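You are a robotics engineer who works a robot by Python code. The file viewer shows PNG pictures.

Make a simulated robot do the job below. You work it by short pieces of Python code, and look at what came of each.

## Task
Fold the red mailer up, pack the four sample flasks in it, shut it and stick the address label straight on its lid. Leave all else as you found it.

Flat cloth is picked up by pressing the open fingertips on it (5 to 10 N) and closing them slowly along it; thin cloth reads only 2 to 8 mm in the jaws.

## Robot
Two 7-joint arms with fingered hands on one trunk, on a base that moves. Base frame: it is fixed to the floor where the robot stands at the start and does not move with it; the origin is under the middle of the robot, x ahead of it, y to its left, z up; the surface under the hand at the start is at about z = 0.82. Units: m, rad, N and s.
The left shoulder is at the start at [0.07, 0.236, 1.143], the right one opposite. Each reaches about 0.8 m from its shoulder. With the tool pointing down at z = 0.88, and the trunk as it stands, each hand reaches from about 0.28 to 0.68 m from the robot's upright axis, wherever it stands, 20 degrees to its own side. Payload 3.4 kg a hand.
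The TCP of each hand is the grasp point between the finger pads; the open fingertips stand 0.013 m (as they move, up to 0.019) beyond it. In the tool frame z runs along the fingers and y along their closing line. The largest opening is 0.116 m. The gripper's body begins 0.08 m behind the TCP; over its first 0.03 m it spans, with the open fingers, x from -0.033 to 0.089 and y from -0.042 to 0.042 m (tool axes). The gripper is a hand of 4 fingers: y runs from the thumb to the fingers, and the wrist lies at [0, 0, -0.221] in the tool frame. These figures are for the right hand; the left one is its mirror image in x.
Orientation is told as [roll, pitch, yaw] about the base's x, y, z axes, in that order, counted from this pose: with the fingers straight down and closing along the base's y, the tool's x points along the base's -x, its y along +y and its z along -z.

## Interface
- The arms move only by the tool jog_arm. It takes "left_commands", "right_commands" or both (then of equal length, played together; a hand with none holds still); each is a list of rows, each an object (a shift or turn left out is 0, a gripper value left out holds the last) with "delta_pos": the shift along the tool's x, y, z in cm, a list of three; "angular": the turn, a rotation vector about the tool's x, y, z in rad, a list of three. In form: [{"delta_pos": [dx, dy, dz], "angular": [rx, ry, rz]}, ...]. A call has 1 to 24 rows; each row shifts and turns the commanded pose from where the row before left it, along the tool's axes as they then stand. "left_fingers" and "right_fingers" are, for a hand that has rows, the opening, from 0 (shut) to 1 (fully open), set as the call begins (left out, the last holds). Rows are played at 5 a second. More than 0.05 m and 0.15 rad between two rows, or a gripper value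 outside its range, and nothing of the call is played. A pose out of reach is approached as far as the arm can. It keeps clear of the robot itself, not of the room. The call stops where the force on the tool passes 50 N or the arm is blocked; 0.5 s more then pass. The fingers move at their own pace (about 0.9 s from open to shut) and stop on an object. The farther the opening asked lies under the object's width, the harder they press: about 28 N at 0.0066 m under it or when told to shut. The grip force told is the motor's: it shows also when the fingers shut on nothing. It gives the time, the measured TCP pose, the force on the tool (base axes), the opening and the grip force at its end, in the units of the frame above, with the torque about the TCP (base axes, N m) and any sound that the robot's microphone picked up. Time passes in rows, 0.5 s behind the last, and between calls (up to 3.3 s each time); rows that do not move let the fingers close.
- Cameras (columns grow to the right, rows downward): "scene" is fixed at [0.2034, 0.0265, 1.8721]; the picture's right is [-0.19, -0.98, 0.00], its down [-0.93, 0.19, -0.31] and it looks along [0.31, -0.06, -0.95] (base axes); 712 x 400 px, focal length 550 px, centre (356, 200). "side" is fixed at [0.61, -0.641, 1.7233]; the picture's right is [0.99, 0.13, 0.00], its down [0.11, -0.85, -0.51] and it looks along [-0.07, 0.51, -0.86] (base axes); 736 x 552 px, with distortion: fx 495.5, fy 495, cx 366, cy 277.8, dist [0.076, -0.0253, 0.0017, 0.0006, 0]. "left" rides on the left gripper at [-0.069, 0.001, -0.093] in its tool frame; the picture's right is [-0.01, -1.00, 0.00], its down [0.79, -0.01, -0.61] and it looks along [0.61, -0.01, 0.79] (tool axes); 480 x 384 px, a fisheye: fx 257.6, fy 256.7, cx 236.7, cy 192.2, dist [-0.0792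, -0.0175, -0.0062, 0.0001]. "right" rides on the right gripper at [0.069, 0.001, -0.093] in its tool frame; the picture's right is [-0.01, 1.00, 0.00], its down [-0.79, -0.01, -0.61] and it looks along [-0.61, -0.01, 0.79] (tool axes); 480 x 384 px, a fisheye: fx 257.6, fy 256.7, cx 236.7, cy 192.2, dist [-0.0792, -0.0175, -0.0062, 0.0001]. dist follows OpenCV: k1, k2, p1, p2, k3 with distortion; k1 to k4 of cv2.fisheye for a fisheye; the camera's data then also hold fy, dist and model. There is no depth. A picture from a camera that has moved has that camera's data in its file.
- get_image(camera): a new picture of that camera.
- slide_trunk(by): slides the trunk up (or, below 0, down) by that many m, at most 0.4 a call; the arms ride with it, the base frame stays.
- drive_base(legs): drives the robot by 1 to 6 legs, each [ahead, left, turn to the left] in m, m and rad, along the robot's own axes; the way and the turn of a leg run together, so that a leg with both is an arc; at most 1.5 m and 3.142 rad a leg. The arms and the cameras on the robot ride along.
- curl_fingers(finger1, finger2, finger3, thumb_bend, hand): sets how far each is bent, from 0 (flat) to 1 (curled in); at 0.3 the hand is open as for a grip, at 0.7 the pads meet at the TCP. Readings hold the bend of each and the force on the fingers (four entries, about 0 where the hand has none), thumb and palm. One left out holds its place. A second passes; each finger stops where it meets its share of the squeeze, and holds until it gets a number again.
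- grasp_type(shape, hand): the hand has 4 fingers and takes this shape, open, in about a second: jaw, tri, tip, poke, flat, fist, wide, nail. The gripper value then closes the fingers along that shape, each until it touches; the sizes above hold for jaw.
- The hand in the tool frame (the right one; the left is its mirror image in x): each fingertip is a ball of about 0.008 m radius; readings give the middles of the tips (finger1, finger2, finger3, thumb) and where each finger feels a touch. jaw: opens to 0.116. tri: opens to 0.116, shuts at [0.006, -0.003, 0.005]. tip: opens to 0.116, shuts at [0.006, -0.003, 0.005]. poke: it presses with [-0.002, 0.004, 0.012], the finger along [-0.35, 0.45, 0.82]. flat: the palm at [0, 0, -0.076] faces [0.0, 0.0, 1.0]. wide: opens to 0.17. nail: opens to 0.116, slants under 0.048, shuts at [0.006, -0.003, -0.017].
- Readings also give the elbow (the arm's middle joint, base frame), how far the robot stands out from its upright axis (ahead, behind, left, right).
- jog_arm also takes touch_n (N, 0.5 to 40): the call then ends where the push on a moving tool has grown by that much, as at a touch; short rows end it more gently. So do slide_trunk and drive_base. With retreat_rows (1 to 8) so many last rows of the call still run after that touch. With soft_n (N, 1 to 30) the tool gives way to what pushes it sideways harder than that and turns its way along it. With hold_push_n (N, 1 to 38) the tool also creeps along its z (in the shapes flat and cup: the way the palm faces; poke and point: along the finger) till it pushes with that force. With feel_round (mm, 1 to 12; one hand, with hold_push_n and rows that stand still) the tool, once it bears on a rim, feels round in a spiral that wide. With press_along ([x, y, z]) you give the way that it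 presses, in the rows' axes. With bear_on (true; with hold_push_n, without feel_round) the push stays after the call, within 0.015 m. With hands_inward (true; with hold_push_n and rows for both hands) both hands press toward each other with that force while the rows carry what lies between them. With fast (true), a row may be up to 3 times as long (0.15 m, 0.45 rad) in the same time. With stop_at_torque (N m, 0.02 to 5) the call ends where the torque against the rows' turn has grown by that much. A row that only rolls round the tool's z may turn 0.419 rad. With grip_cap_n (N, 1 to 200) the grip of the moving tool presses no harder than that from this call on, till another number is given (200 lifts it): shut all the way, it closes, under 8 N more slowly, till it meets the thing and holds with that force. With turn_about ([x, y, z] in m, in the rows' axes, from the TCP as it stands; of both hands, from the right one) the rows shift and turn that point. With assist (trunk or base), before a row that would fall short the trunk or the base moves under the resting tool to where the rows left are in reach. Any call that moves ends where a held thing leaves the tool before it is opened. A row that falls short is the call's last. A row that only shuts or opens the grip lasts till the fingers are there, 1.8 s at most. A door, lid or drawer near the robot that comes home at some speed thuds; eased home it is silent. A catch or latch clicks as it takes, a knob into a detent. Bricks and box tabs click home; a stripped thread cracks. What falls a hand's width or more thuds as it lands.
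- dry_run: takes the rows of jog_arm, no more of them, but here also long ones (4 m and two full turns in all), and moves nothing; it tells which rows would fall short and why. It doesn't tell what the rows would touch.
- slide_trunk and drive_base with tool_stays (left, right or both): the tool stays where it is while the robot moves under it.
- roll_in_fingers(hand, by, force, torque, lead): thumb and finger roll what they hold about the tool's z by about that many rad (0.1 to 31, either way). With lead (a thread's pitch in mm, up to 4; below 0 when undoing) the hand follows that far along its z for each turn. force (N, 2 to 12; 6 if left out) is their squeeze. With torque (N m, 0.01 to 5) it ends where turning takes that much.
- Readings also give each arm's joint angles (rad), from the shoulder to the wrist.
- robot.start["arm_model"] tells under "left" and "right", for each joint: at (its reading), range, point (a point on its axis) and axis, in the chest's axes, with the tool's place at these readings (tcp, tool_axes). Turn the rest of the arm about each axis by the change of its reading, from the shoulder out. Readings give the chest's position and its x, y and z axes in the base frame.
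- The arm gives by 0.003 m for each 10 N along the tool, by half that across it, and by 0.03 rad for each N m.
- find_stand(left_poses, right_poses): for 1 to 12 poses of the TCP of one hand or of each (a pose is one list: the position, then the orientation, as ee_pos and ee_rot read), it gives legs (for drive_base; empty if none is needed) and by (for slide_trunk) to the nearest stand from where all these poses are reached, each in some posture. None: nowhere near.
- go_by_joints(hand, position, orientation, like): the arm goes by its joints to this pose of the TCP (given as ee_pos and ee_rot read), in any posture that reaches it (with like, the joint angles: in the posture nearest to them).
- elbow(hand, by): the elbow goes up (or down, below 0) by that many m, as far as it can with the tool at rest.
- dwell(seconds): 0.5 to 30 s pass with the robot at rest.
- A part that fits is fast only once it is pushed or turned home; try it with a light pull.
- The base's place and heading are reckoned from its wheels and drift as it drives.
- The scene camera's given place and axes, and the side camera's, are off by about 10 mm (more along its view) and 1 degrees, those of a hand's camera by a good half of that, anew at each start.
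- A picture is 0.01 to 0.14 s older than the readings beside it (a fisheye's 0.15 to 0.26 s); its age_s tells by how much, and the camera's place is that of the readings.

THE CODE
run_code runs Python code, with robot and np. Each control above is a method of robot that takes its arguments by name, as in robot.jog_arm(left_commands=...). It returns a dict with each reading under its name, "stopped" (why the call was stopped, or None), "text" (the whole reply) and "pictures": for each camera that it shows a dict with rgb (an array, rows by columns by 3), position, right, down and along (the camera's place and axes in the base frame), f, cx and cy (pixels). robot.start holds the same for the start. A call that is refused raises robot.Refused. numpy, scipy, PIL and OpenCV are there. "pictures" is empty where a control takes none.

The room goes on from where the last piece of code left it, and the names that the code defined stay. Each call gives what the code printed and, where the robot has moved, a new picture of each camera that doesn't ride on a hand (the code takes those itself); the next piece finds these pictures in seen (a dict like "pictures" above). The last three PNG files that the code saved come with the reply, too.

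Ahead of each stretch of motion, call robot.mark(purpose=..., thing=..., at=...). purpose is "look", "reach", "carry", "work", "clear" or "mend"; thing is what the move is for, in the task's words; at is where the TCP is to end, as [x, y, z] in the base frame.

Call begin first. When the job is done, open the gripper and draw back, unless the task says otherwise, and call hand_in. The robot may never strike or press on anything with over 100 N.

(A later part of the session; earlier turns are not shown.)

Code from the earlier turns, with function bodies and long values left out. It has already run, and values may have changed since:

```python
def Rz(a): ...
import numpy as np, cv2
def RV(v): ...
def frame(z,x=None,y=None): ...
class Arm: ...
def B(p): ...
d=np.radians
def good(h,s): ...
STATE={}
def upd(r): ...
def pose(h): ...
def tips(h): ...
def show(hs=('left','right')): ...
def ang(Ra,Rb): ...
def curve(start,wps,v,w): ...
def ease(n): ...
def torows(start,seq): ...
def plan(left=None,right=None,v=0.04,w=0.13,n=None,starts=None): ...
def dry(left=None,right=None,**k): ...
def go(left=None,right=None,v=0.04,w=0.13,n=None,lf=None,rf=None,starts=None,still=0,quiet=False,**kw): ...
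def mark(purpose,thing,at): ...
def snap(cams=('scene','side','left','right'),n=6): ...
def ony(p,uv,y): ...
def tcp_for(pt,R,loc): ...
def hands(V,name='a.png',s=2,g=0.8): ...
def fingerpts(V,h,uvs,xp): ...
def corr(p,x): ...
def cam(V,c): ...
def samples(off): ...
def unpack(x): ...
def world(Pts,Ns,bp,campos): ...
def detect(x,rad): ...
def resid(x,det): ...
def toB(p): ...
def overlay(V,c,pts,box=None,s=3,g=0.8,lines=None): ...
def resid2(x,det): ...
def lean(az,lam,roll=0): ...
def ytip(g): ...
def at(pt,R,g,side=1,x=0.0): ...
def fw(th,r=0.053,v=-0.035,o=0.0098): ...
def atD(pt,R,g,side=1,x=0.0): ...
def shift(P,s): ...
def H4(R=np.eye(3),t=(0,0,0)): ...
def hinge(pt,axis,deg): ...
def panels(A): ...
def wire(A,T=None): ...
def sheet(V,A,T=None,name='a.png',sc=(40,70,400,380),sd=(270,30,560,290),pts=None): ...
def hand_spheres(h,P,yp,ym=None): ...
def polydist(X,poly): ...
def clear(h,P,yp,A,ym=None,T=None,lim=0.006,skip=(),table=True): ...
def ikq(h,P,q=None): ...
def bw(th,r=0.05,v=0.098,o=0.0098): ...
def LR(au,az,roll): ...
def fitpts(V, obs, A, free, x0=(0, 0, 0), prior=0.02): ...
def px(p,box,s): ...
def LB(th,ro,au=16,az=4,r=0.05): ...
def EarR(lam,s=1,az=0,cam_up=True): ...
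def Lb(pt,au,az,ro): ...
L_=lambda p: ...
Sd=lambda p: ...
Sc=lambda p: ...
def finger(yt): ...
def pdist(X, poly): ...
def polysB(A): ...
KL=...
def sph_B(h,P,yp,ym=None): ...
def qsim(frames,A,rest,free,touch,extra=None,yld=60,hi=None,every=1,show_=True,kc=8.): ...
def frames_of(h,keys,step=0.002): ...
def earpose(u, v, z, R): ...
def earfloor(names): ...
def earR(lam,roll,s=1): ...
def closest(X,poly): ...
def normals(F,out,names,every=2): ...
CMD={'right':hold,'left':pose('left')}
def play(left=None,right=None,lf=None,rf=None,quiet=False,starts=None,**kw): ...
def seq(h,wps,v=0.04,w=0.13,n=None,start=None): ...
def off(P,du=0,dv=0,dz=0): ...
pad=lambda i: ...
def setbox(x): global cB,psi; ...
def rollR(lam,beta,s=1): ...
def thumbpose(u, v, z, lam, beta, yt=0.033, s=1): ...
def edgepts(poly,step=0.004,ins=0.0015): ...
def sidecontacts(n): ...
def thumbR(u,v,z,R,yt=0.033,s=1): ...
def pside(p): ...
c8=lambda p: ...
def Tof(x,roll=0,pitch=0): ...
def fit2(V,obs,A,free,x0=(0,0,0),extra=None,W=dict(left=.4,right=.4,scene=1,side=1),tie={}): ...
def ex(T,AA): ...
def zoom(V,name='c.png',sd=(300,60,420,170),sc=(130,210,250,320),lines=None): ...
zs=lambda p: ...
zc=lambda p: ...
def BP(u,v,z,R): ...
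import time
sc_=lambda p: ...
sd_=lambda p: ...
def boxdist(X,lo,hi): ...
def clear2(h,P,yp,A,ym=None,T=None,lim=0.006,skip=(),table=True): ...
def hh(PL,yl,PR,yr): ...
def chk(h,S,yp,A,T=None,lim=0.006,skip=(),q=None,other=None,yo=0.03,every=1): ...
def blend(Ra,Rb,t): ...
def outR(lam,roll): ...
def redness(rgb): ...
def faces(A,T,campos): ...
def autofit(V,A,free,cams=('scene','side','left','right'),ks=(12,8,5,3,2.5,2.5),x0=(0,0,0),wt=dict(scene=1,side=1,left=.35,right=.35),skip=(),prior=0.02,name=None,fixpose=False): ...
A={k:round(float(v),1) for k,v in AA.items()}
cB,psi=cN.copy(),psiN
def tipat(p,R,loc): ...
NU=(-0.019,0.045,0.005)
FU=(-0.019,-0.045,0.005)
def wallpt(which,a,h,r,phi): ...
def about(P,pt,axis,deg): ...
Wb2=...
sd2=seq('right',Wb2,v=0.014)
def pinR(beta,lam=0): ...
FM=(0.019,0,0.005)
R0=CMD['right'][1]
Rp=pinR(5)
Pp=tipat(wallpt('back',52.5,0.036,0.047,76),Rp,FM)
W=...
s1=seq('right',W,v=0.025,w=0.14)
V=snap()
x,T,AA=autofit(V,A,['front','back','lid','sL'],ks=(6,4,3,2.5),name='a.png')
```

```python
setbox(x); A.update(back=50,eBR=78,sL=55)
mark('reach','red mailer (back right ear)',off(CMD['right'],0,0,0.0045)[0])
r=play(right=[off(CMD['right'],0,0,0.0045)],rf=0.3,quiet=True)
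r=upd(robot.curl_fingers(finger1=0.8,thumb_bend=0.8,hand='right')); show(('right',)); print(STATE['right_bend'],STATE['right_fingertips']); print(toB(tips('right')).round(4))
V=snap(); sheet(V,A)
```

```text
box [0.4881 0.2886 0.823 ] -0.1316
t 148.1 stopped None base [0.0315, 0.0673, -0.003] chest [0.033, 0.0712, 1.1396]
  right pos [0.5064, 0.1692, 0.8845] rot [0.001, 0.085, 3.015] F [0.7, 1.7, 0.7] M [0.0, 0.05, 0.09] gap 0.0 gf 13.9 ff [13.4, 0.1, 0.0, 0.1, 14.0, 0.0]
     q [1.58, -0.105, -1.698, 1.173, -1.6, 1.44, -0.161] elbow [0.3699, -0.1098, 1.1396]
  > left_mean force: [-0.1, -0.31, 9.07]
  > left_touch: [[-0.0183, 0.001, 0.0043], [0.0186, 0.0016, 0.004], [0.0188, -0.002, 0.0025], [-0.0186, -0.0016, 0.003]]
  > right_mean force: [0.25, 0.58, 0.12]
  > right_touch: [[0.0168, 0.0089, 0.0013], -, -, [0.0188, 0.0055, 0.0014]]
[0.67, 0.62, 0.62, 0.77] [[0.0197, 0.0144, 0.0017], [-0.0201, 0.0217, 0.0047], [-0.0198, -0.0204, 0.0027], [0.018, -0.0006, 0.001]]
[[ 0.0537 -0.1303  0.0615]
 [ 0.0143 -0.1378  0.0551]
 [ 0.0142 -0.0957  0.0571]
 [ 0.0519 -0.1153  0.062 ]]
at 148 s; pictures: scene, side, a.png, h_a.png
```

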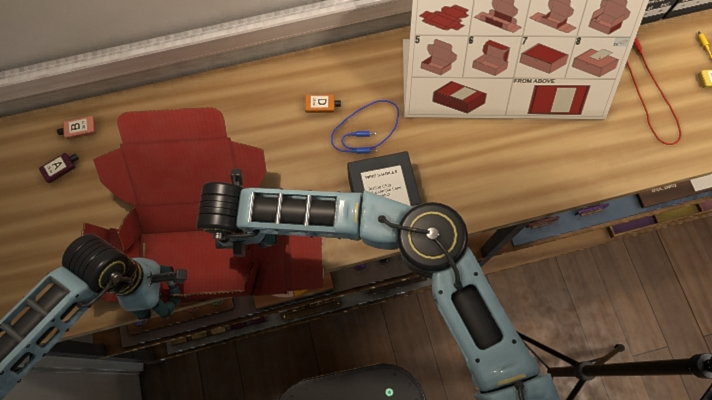

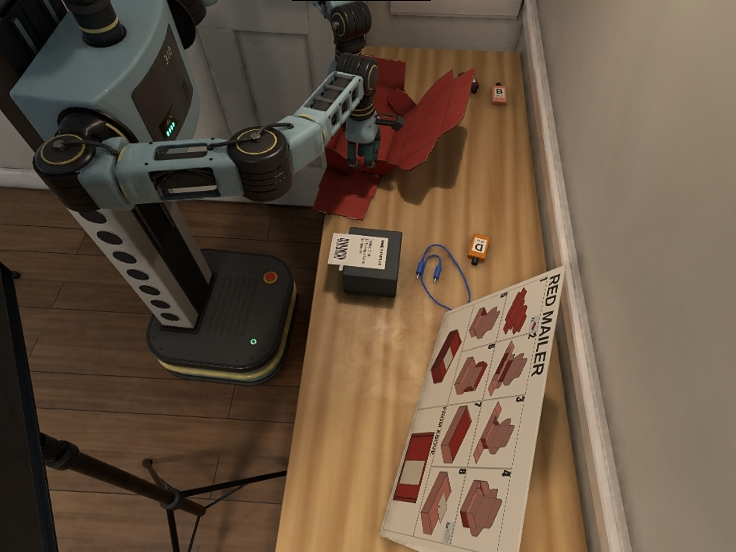

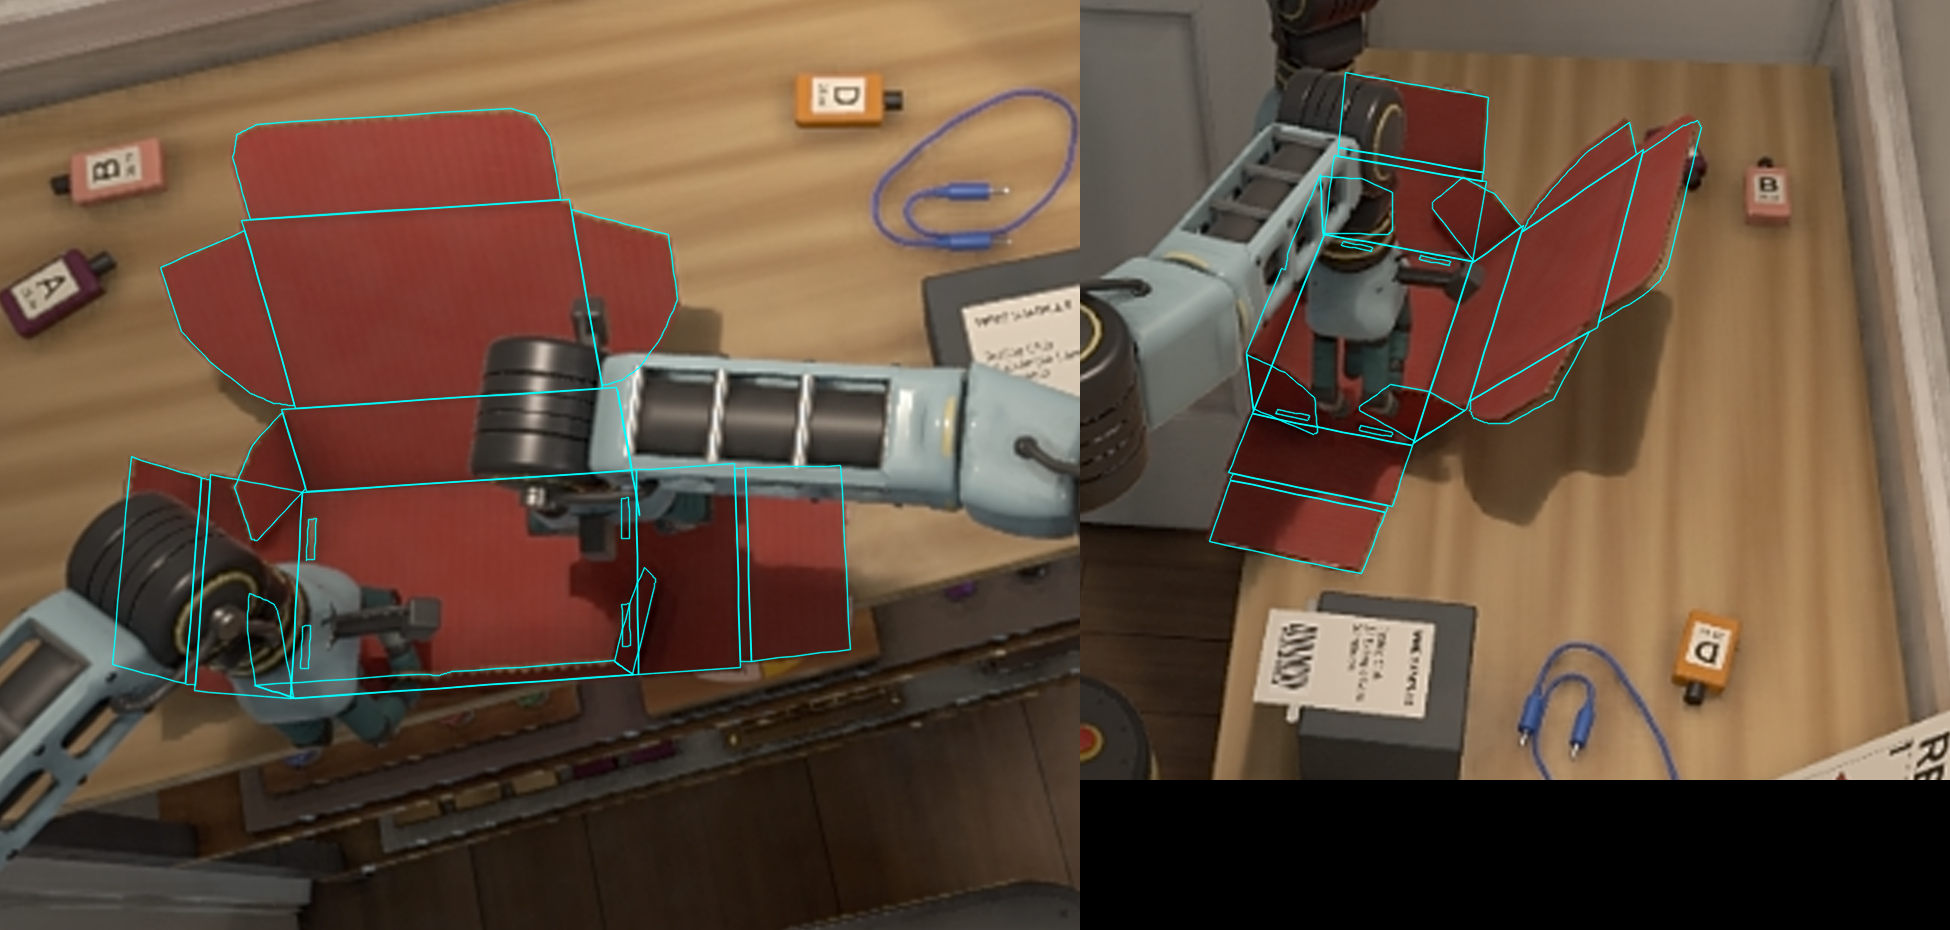

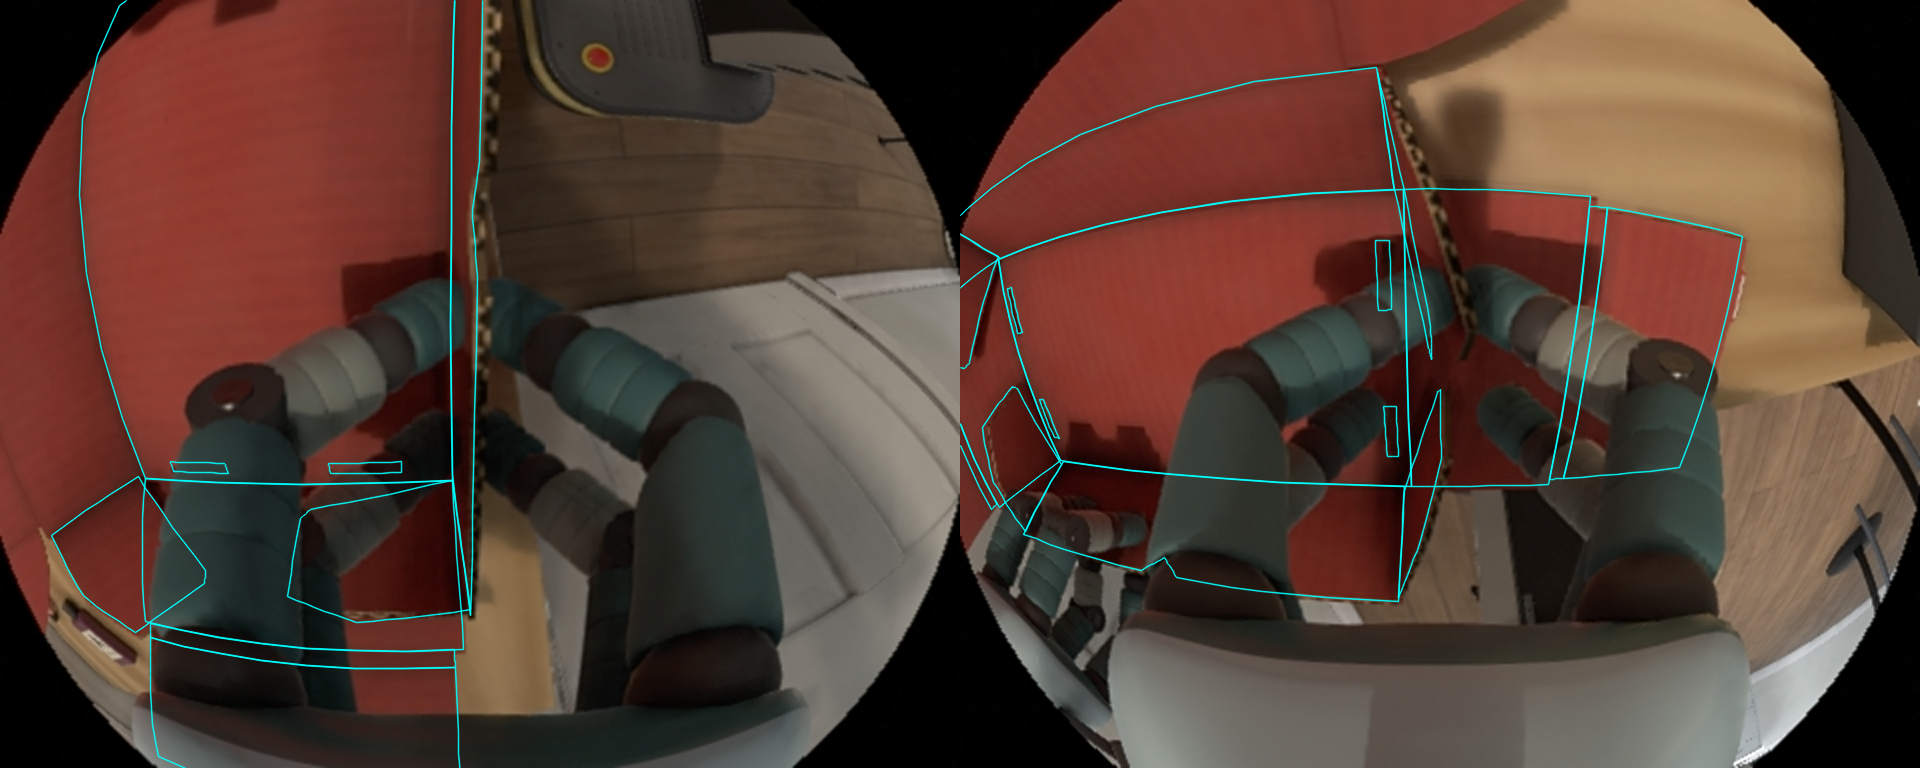

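```python
Pm=pose('right'); loc=np.array([0.0188,0.007,0.0014]); p0=toB(Pm[0]+Pm[1]@loc); print(p0, CMD['right'][0]-Pm[0])
dlt=CMD['right'][0]-Pm[0]; c=np.array([0.067,p0[1],-0.0015])
W=[]
for t in (0.25,0.5,0.75,1):
    p=c+RV([0,-d(38.5*t),0])@(p0-c)+[0,0.001*t,0]; P=tipat(p,pinR(5+15*t),loc); W.append((P[0]+dlt,P[1])); print(p.round(4))
s=seq('right',W,v=0.007)
mark('work','red mailer (back wall)',s[-1][0])
r=play(right=s); print(STATE['right_fingertips'],toB(tips('right')).round(4))
V=snap(); x,T,AA=autofit(V,{**A,'back':87,'eBR':73},['front','back','lid','tuck','sL','dustL','dustR'],ks=(12,8,5,3,2.5),name='a.png')
```

```text
[ 0.05272284 -0.12290001  0.06170811] [-0.00106108 -0.00100581  0.00114763]
[ 0.0424 -0.1227  0.0584]
[ 0.0327 -0.1224  0.0535]
[ 0.024  -0.1222  0.047 ]
[ 0.0165 -0.1219  0.0391]
8 rows
t 150.2 stopped None base [0.0315, 0.0673, -0.003] chest [0.0325, 0.0712, 1.1396]
  right pos [0.47, 0.1743, 0.859] rot [0.0, 0.348, 3.02] F [2.2, 1.4, 0.7] M [-0.11, -0.12, 0.1] gap 0.0 gf 15.6 ff [15.7, 0.0, 0.0, 0.0, 16.4, 0.1]
     q [1.618, -0.105, -1.84, 1.499, -1.855, 1.365, 0.222] elbow [0.3685, -0.1102, 1.1461]
  > left_touch: [[-0.0181, 0.001, 0.0042], [0.0195, 0.0009, 0.0043], [0.0181, -0.0014, 0.0033], [-0.019, -0.0027, 0.0032]]
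  > right_touch: [[0.017, 0.0105, 0.0019], -, -, [0.0203, 0.0065, -0.0001]]
  > right joints allow a turn about the tool's z of: [3.316, -3.142]
[[0.019, 0.0153, 0.0026], [-0.0201, 0.0217, 0.0047], [-0.0198, -0.0204, 0.0027], [0.018, 0.0019, -0.001]] [[ 0.016  -0.1308  0.04  ]
 [-0.02   -0.1376  0.0247]
 [-0.0208 -0.0955  0.0267]
 [ 0.0137 -0.1174  0.0431]]
pose [-0.0019 -0.0014 -0.0194] {'front': 89.0, 'back': 85.6, 'lid': 1.6, 'tuck': -0.3, 'sL': 53.5, 'dustL': 0.6, 'dustR': 1.8} n 890 med 0.27
at 150 s; pictures: scene, side, a.png, h_a.png
```

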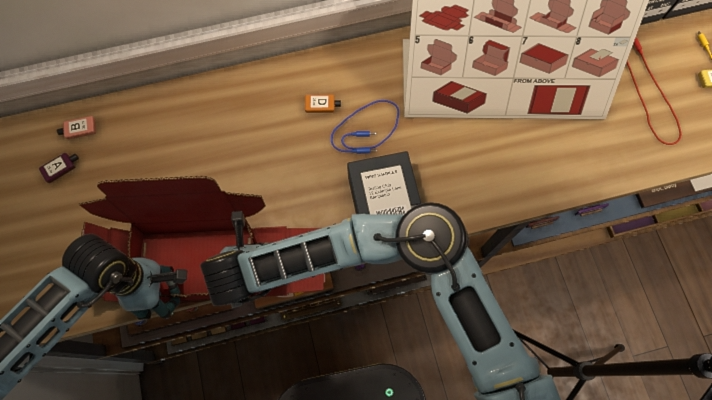

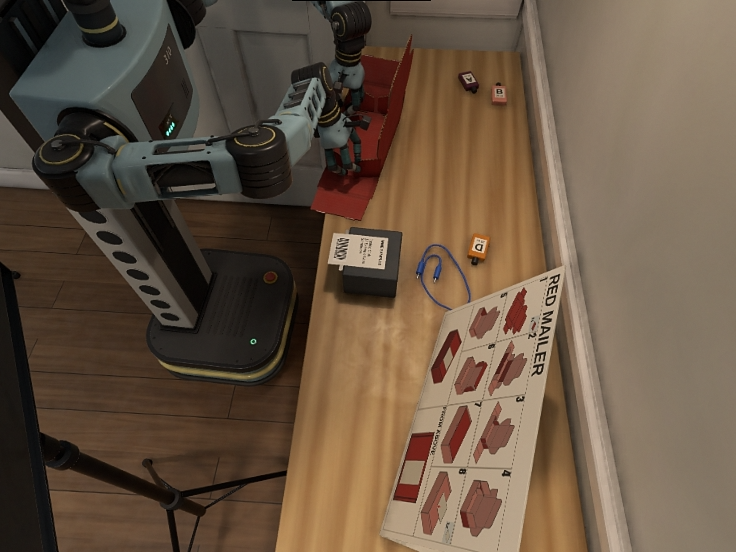

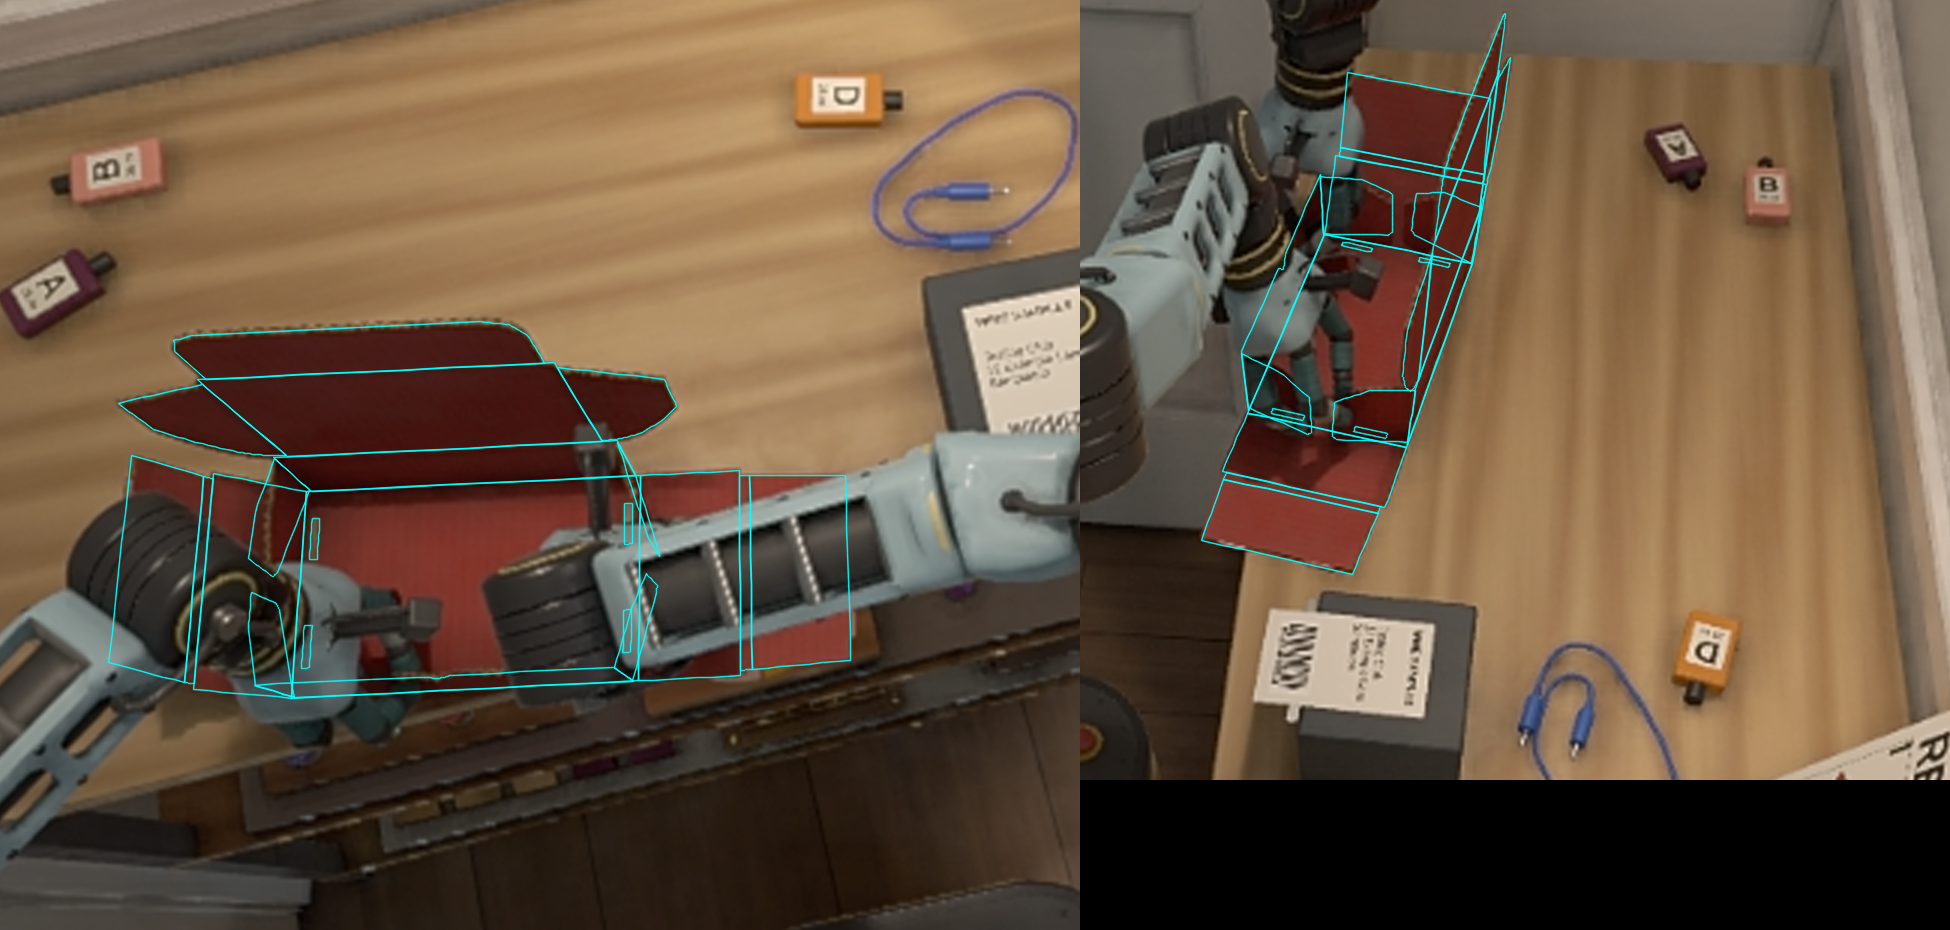

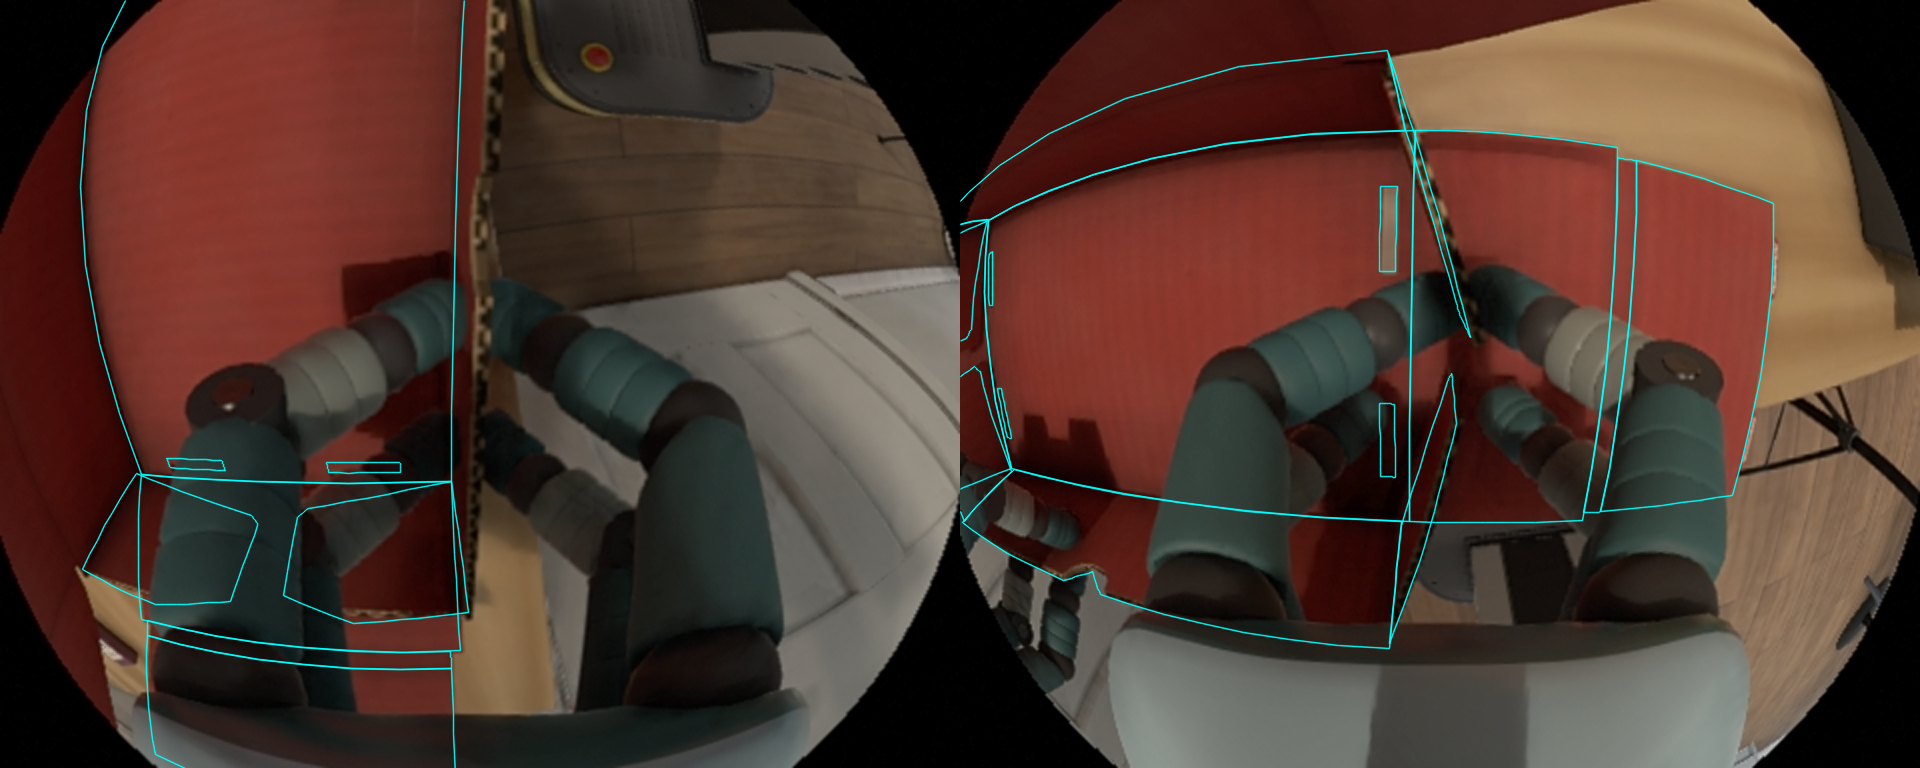

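```python
setbox(x); A.update(front=89,back=86,lid=1,sL=53.5,eBR=72,eFR=72,eFL=80,eBL=80)
mark('work','red mailer (right ears)',pose('right')[0]-[0,0,0.003])
r=upd(robot.curl_fingers(finger2=0.8,finger3=0.8,hand='right')); show(('right',)); print(STATE['right_bend'],STATE['right_fingertips']); print(toB(tips('right')).round(4))
V=snap(); x,T,AA=autofit(V,A,['front','back','lid','sL'],ks=(5,3,2.5),name='a.png')
```

```text
box [0.486  0.2875 0.823 ] -0.151
t 151.0 stopped None base [0.0315, 0.0673, -0.003] chest [0.0327, 0.0713, 1.1396]
  right pos [0.4701, 0.1743, 0.8587] rot [0.002, 0.348, 3.02] F [2.1, 1.5, 1.3] M [-0.09, -0.07, 0.05] gap 0.0 gf 20.2 ff [12.7, 7.4, 7.7, 0.0, 13.6, 0.0]
     q [1.618, -0.105, -1.84, 1.499, -1.855, 1.365, 0.222] elbow [0.3685, -0.1102, 1.1461]
  > left_mean force: [-0.93, 0.01, 9.32]
  > left_touch: [[-0.0186, 0.0007, 0.0038], [0.0188, 0.0022, 0.0045], [0.0176, -0.0006, 0.0023], [-0.0194, -0.0013, 0.0032]]
  > right_mean force: [1.65, 1.32, 1.95]
  > right_touch: [[0.0174, 0.0103, 0.0017], [-0.0171, 0.0026, -0.0001], [-0.02, -0.0026, -0.0008], [0.0202, 0.0077, -0.0006]]
[0.65, 0.71, 0.72, 0.79] [[0.018, 0.0162, 0.0024], [-0.0193, 0.0083, -0.0001], [-0.0197, -0.0076, 0.0002], [0.018, 0.0027, -0.0005]]
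[[ 0.0195 -0.13    0.0396]
 [-0.0167 -0.1231  0.0292]
 [-0.0174 -0.1072  0.0288]
 [ 0.0181 -0.1165  0.0423]]
pose [ 0.0002  0.     -0.0004] {'front': 88.6, 'back': 87.1, 'lid': -0.1, 'sL': 53.2} n 884 med 0.29
at 151 s; pictures: scene, side, a.png, h_a.png
```

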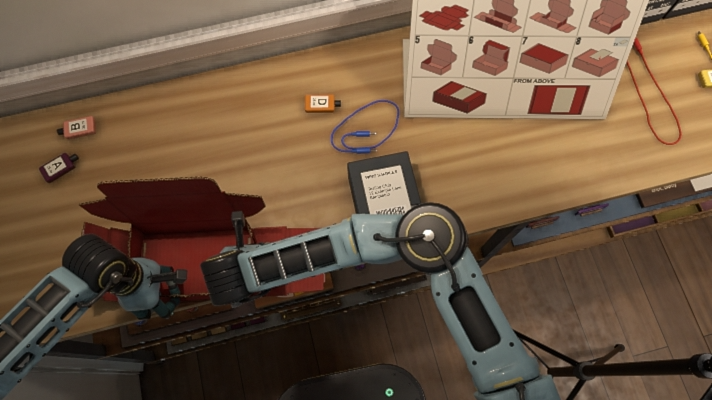

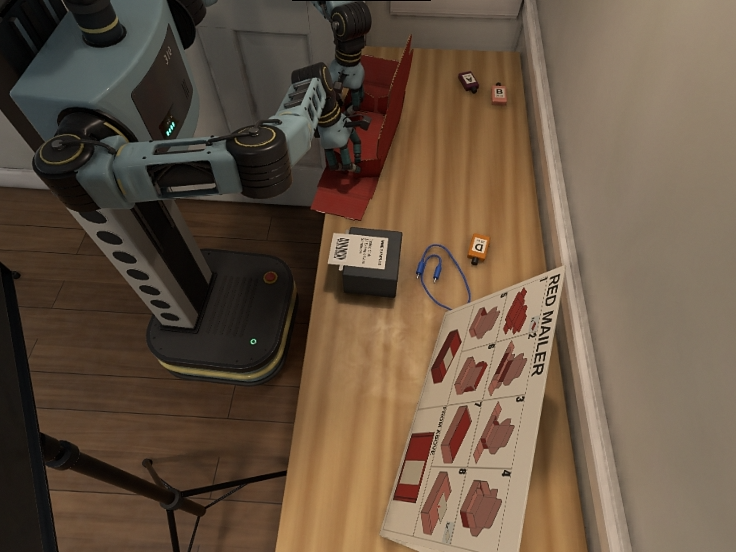

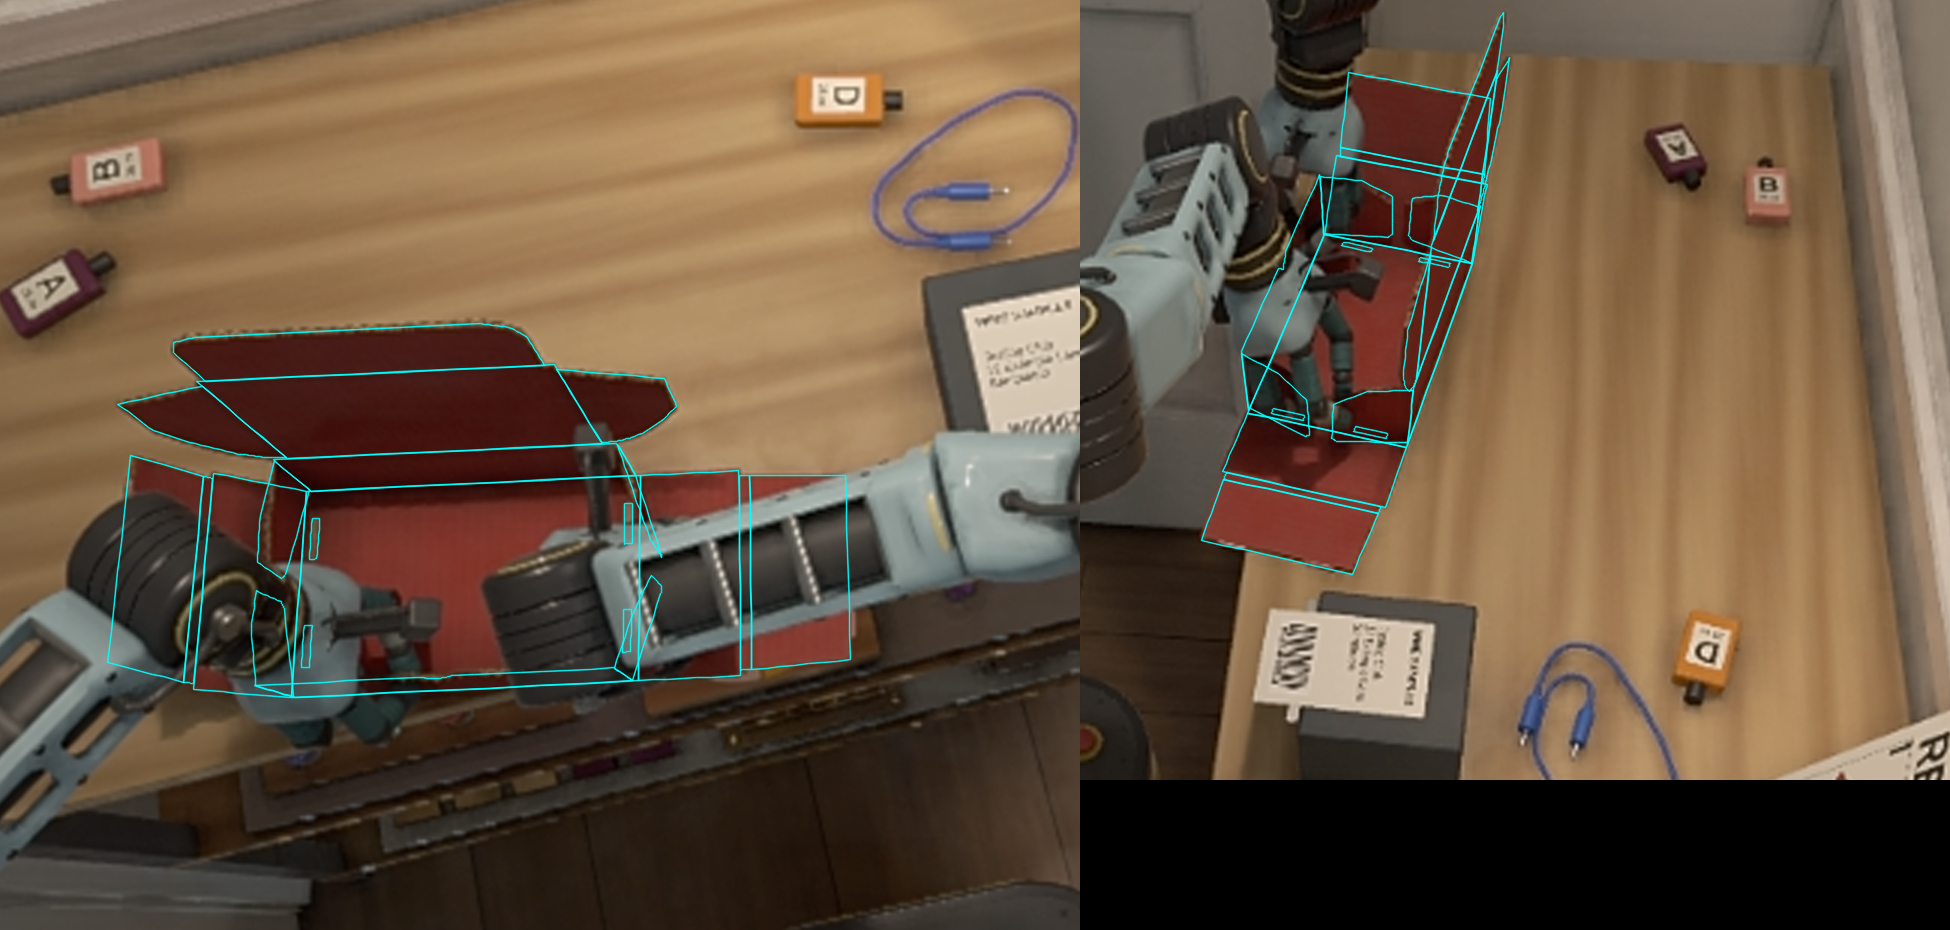

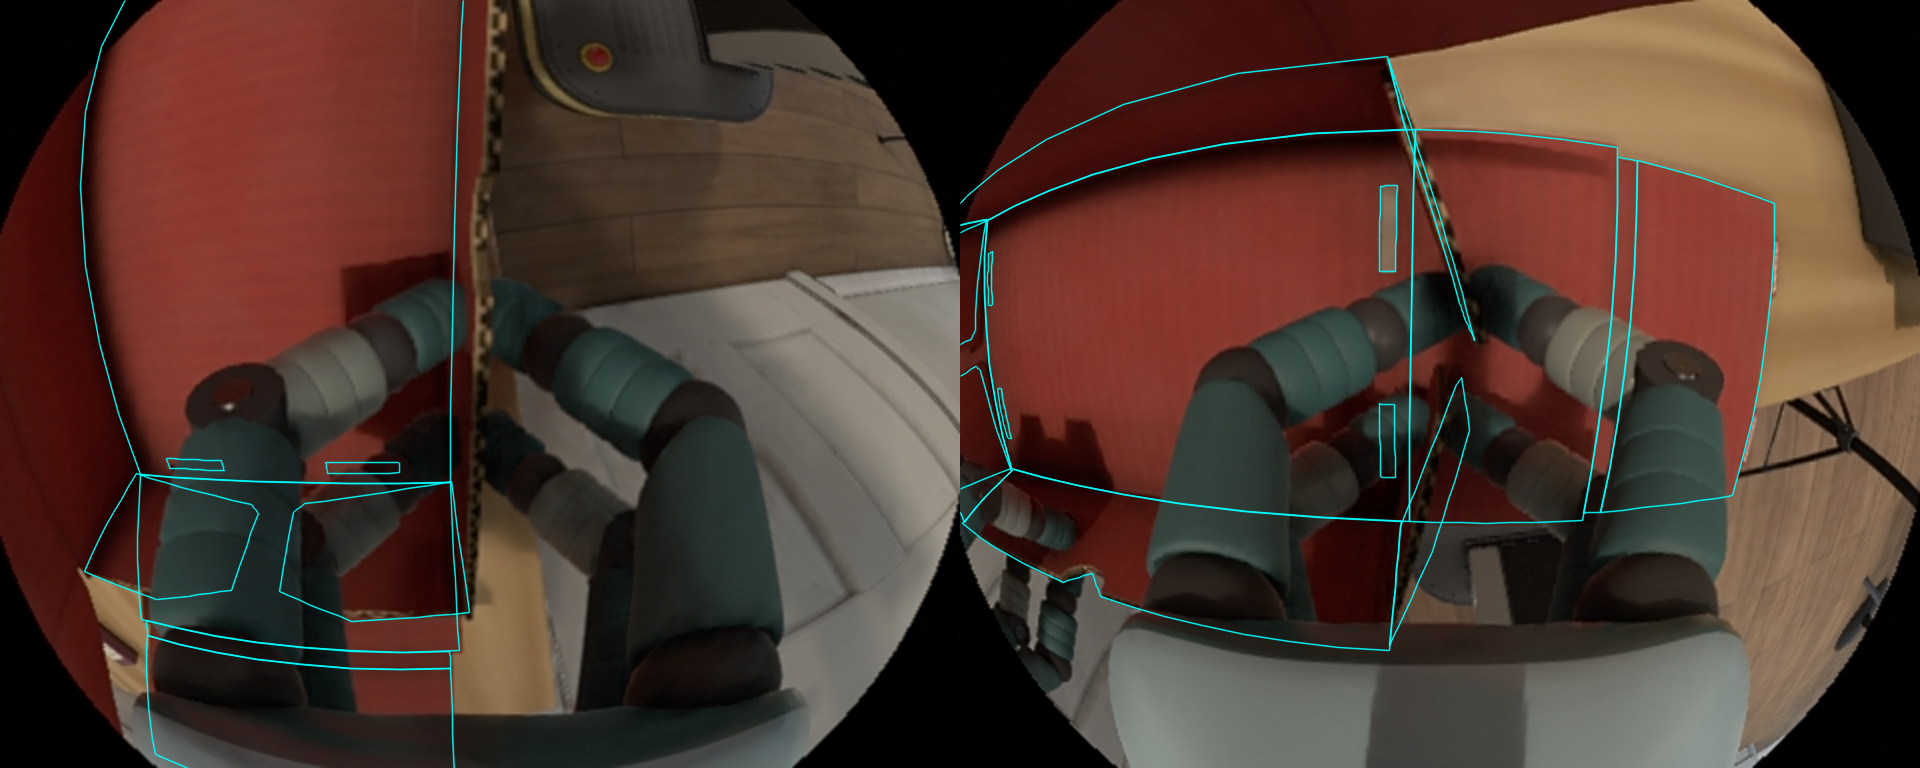

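```python
setbox(x); A.update(front=89,back=88,lid=0,sL=53,eFR=79,eBR=72)
YT=0.0205
def Ipose(v,z,lam,beta=18,u=-0.021,s=1,yt=None):
    yt=YT if yt is None else yt
    R=rollR(lam,beta,s); return (B([u,s*v,z])-R@np.array([0.019,-s*yt,0.002]),R)
L0=CMD['left']; Ra1=Ipose(0.184,0.098,25)
print(np.degrees(ang(L0[1],Ra1[1])))
W=[off(L0,0,0.001,0.012),BP(-0.063,0.052,0.09,blend(L0[1],Ra1[1],0.08)),BP(-0.04,0.11,0.145,blend(L0[1],Ra1[1],0.45)),BP(-0.012,0.18,0.15,blend(L0[1],Ra1[1],0.82)),Ipose(0.19,0.122,24),Ra1]
s1=seq('left',W,v=0.03,w=0.14)
q=chk('left',s1,YT,A,lim=0.012,other=[pose('right')],yo=0.009)
Wr=[Ipose(0.158,0.104,24),Ipose(0.134,0.107,22),Ipose(0.11,0.107,18),Ipose(0.089,0.103,14),Ipose(0.079,0.091,9),Ipose(0.0765,0.0775,5),Ipose(0.0785,0.066,2),Ipose(0.078,0.03,0)]
print(); chk('left',Wr,YT,A,lim=0.012,skip=('sL','t1L','t2L'),other=[pose('right')],yo=0.009,q=q)
KL.update(t1L=.2,t2L=.2,t1R=.2,t2R=.2)
F=frames_of('left',[(P,YT) for P in [Ra1]+Wr],step=0.003)
t0=time.time(); out,rs=qsim(F,A,dict(sL=53,t1L=11,t2L=11),['sL','t1L','t2L'],['sL','t1L','t2L'],yld=45,hi=dict(sL=91.5,t1L=100),every=4); print(time.time()-t0)
```

```text
box [0.4862 0.2875 0.823 ] -0.1514
93.41522083741675
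0 [-0.068  0.044  0.057] e0 j4 2.03 j6 1.40 j7 -2.49 el 0.56 | f1t-front:11 f2t-front:9 tht-front:10 | cam/palm:45
1 [-0.064  0.05   0.085] e0 j4 2.00 j6 1.46 j7 -2.44 el 0.56 |  | cam/wrist:46
2 [-0.06   0.059  0.103] e0 j4 1.97 j6 1.48 j7 -2.38 el 0.56 |  | cam/wrist:57
3 [-0.055  0.071  0.119] e0 j4 1.93 j6 1.50 j7 -2.32 el 0.56 |  | cam/wrist:76
4 [-0.05   0.084  0.132] e0 j4 1.88 j6 1.52 j7 -2.26 el 0.57 |  | cam/wrist:99
5 [-0.045  0.098  0.141] e0 j4 1.83 j6 1.52 j7 -2.19 el 0.57 |  | thp/wrist:124
6 [-0.039  0.112  0.145] e0 j4 1.78 j6 1.51 j7 -2.13 el 0.57 |  | thp/wrist:136
7 [-0.033  0.127  0.147] e0 j4 1.73 j6 1.50 j7 -2.07 el 0.57 |  | thp/wrist:149
8 [-0.027  0.142  0.148] e0 j4 1.68 j6 1.48 j7 -2.01 el 0.57 | f2t-t2L:7 | thp/wrist:165
9 [-0.02   0.157  0.149] e0 j4 1.63 j6 1.46 j7 -1.95 el 0.57 | f2t-t2L:11 | thp/wrist:182
10 [-0.014  0.173  0.15 ] e0 j4 1.58 j6 1.43 j7 -1.88 el 0.57 |  | thp/wrist:200
11 [-0.009  0.189  0.148] e0 j4 1.54 j6 1.40 j7 -1.81 el 0.57 |  | f3p/wrist:218
12 [-0.005  0.207  0.134] e0 j4 1.50 j6 1.34 j7 -1.75 el 0.57 |  | f3p/wrist:236
13 [-0.003  0.211  0.114] e0 j4 1.51 j6 1.26 j7 -1.70 el 0.58 | f3d-t2L:12 f3t-t2L:12 | f3p/wrist:244
14 [-0.004  0.206  0.096] e0 j4 1.52 j6 1.21 j7 -1.72 el 0.58 | f3d-t2L:4 f3t-t2L:11 thd-t2L:10 | f3p/palm:241

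0 [-0.004  0.18   0.103] e0 j4 1.63 j6 1.19 j7 -1.61 el 0.58 |  | f3p/palm:215
1 [-0.004  0.156  0.107] e0 j4 1.74 j6 1.17 j7 -1.50 el 0.58 |  | f3p/palm:189
2 [-0.004  0.132  0.108] e0 j4 1.86 j6 1.16 j7 -1.36 el 0.58 |  | f3p/palm:162
3 [-0.004  0.111  0.106] e0 j4 1.95 j6 1.15 j7 -1.22 el 0.58 |  | f3p/palm:138
4 [-0.004  0.1    0.095] e0 j4 2.01 j6 1.15 j7 -1.11 el 0.57 |  | f3p/palm:125
5 [-0.004  0.098  0.083] e0 j4 2.05 j6 1.16 j7 -1.04 el 0.57 | f2t-eFL:8 | wrist/wrist:117
6 [-0.004  0.099  0.073] e0 j4 2.06 j6 1.16 j7 -1.00 el 0.57 | f2d-eFL:11 f2t-eFL:1 | wrist/wrist:106
7 [-0.004  0.098  0.038] e0 j4 2.05 j6 1.09 j7 -0.94 el 0.57 | f2d-eFL:1 f2t-eFL:-5 f1d-eBL:-1 f1t-eBL:-6 | wrist/wrist:95
0 sL=53 t1L=11 t2L=11 | 
4 sL=56 t1L=12 t2L=12 | f3d-t2L 0.1N
8 sL=60 t1L=14 t2L=13 | f3d-t2L 0.1N
12 sL=63 t1L=15 t2L=14 | f3d-t2L 0.2N
16 sL=68 t1L=16 t2L=15 | f3d-t2L 0.2N
20 sL=73 t1L=17 t2L=16 | f3t-t2L 0.4N
24 sL=77 t1L=18 t2L=17 | f3t-t2L 0.5N
28 sL=81 t1L=19 t2L=18 | f3t-t2L 0.6N
32 sL=86 t1L=21 t2L=19 | f3t-t2L 0.7N
36 sL=90 t1L=22 t2L=21 | f3t-t2L 0.8N
40 sL=92 t1L=28 t2L=25 | f3t-t2L 1.3N
44 sL=92 t1L=36 t2L=31 | f3t-t2L 1.9N
48 sL=92 t1L=45 t2L=39 | f3t-t2L 3.0N
52 sL=89 t1L=55 t2L=48 | f2t-sL 0.1N, f2t-t1L 0.1N, f3t-t2L 4.2N
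56 sL=89 t1L=70 t2L=53 | f2t-sL 1.7N, f3t-t2L 4.9N
60 sL=89 t1L=86 t2L=53 | f2t-sL 2.6N, f3t-t2L 4.4N
64 sL=89 t1L=97 t2L=53 | f1t-sL 2.8N, f3t-t2L 3.5N
68 sL=89 t1L=100 t2L=57 | f1t-sL 2.9N, f3t-t2L 3.1N
7.851120471954346
at 151 s; pictures: none, as the robot has not moved
```

```python
W=[off(L0,0,0.001,0.012),BP(-0.063,0.052,0.09,blend(L0[1],Ra1[1],0.08)),BP(-0.04,0.11,0.148,blend(L0[1],Ra1[1],0.45)),BP(-0.012,0.18,0.154,blend(L0[1],Ra1[1],0.82)),Ipose(0.19,0.122,24),Ra1]
s1=[off(L0,0,0,0.0015),off(L0,0,0,0.003)]+seq('left',W,v=0.03,w=0.14,start=off(L0,0,0,0.003))
R0=CMD['right']; sr=[off(R0,0,0,-0.002),off(R0,0,0,-0.004),off(R0,0,0,-0.006)]
mark('reach','red mailer (left side wall)',s1[-1][0])
r=play(left=s1,right=sr,lf=0.147); print(STATE['right_fingertips'],STATE['left_fingertips'])
V=snap(); x,T,AA=autofit(V,A,['front','back','lid','sL','t2L'],ks=(6,4,3,2.5),name='a.png')
```

```text
16 rows
t 154.7 stopped None base [0.0315, 0.0673, -0.003] chest [0.034, 0.0711, 1.1404]
  left pos [0.5169, 0.4923, 0.922] rot [-0.456, -0.284, -0.014] F [0.1, -0.2, -1.2] M [-0.01, -0.02, 0.0] gap 0.0246 gf 0.2 ff [0.0, 0.1, 0.1, 0.0, 0.0, 0.1]
     q [1.646, 1.471, -1.73, 1.52, -1.086, 1.223, -1.709] elbow [0.1576, 0.5763, 1.1407]
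  right pos [0.4714, 0.1737, 0.8535] rot [0.002, 0.348, 3.018] F [1.0, -2.0, 9.1] M [-0.12, -0.06, 0.0] gap 0.0 gf 23.0 ff [13.3, 9.1, 9.7, 0.1, 13.9, 0.0]
     q [1.611, -0.105, -1.845, 1.496, -1.861, 1.36, 0.225] elbow [0.3716, -0.113, 1.1422]
  > right_touch: [[0.0163, 0.0148, 0.0026], [-0.0175, 0.0017, 0.0005], [-0.0196, -0.0012, -0.0007], [0.0195, 0.0094, -0.0018]]
  > left joints allow a turn about the tool's z of: [1.222, -4.712]
  > right joints allow a turn about the tool's z of: [3.316, -3.142]
[[0.0185, 0.0192, 0.0031], [-0.0193, 0.0083, -0.0001], [-0.0188, -0.0072, -0.0006], [0.0186, 0.0061, -0.0027]] [[-0.019, 0.0208, 0.0054], [0.0189, 0.0215, 0.0039], [0.0184, -0.0211, 0.0042], [-0.0186, -0.0217, 0.0048]]
pose [-0.0007 -0.0049  0.002 ] {'front': 88.5, 'back': 88.3, 'lid': -1.2, 'sL': 56.9, 't2L': -10.8} n 977 med 0.55
at 155 s; pictures: scene, side, a.png, h_a.png
```

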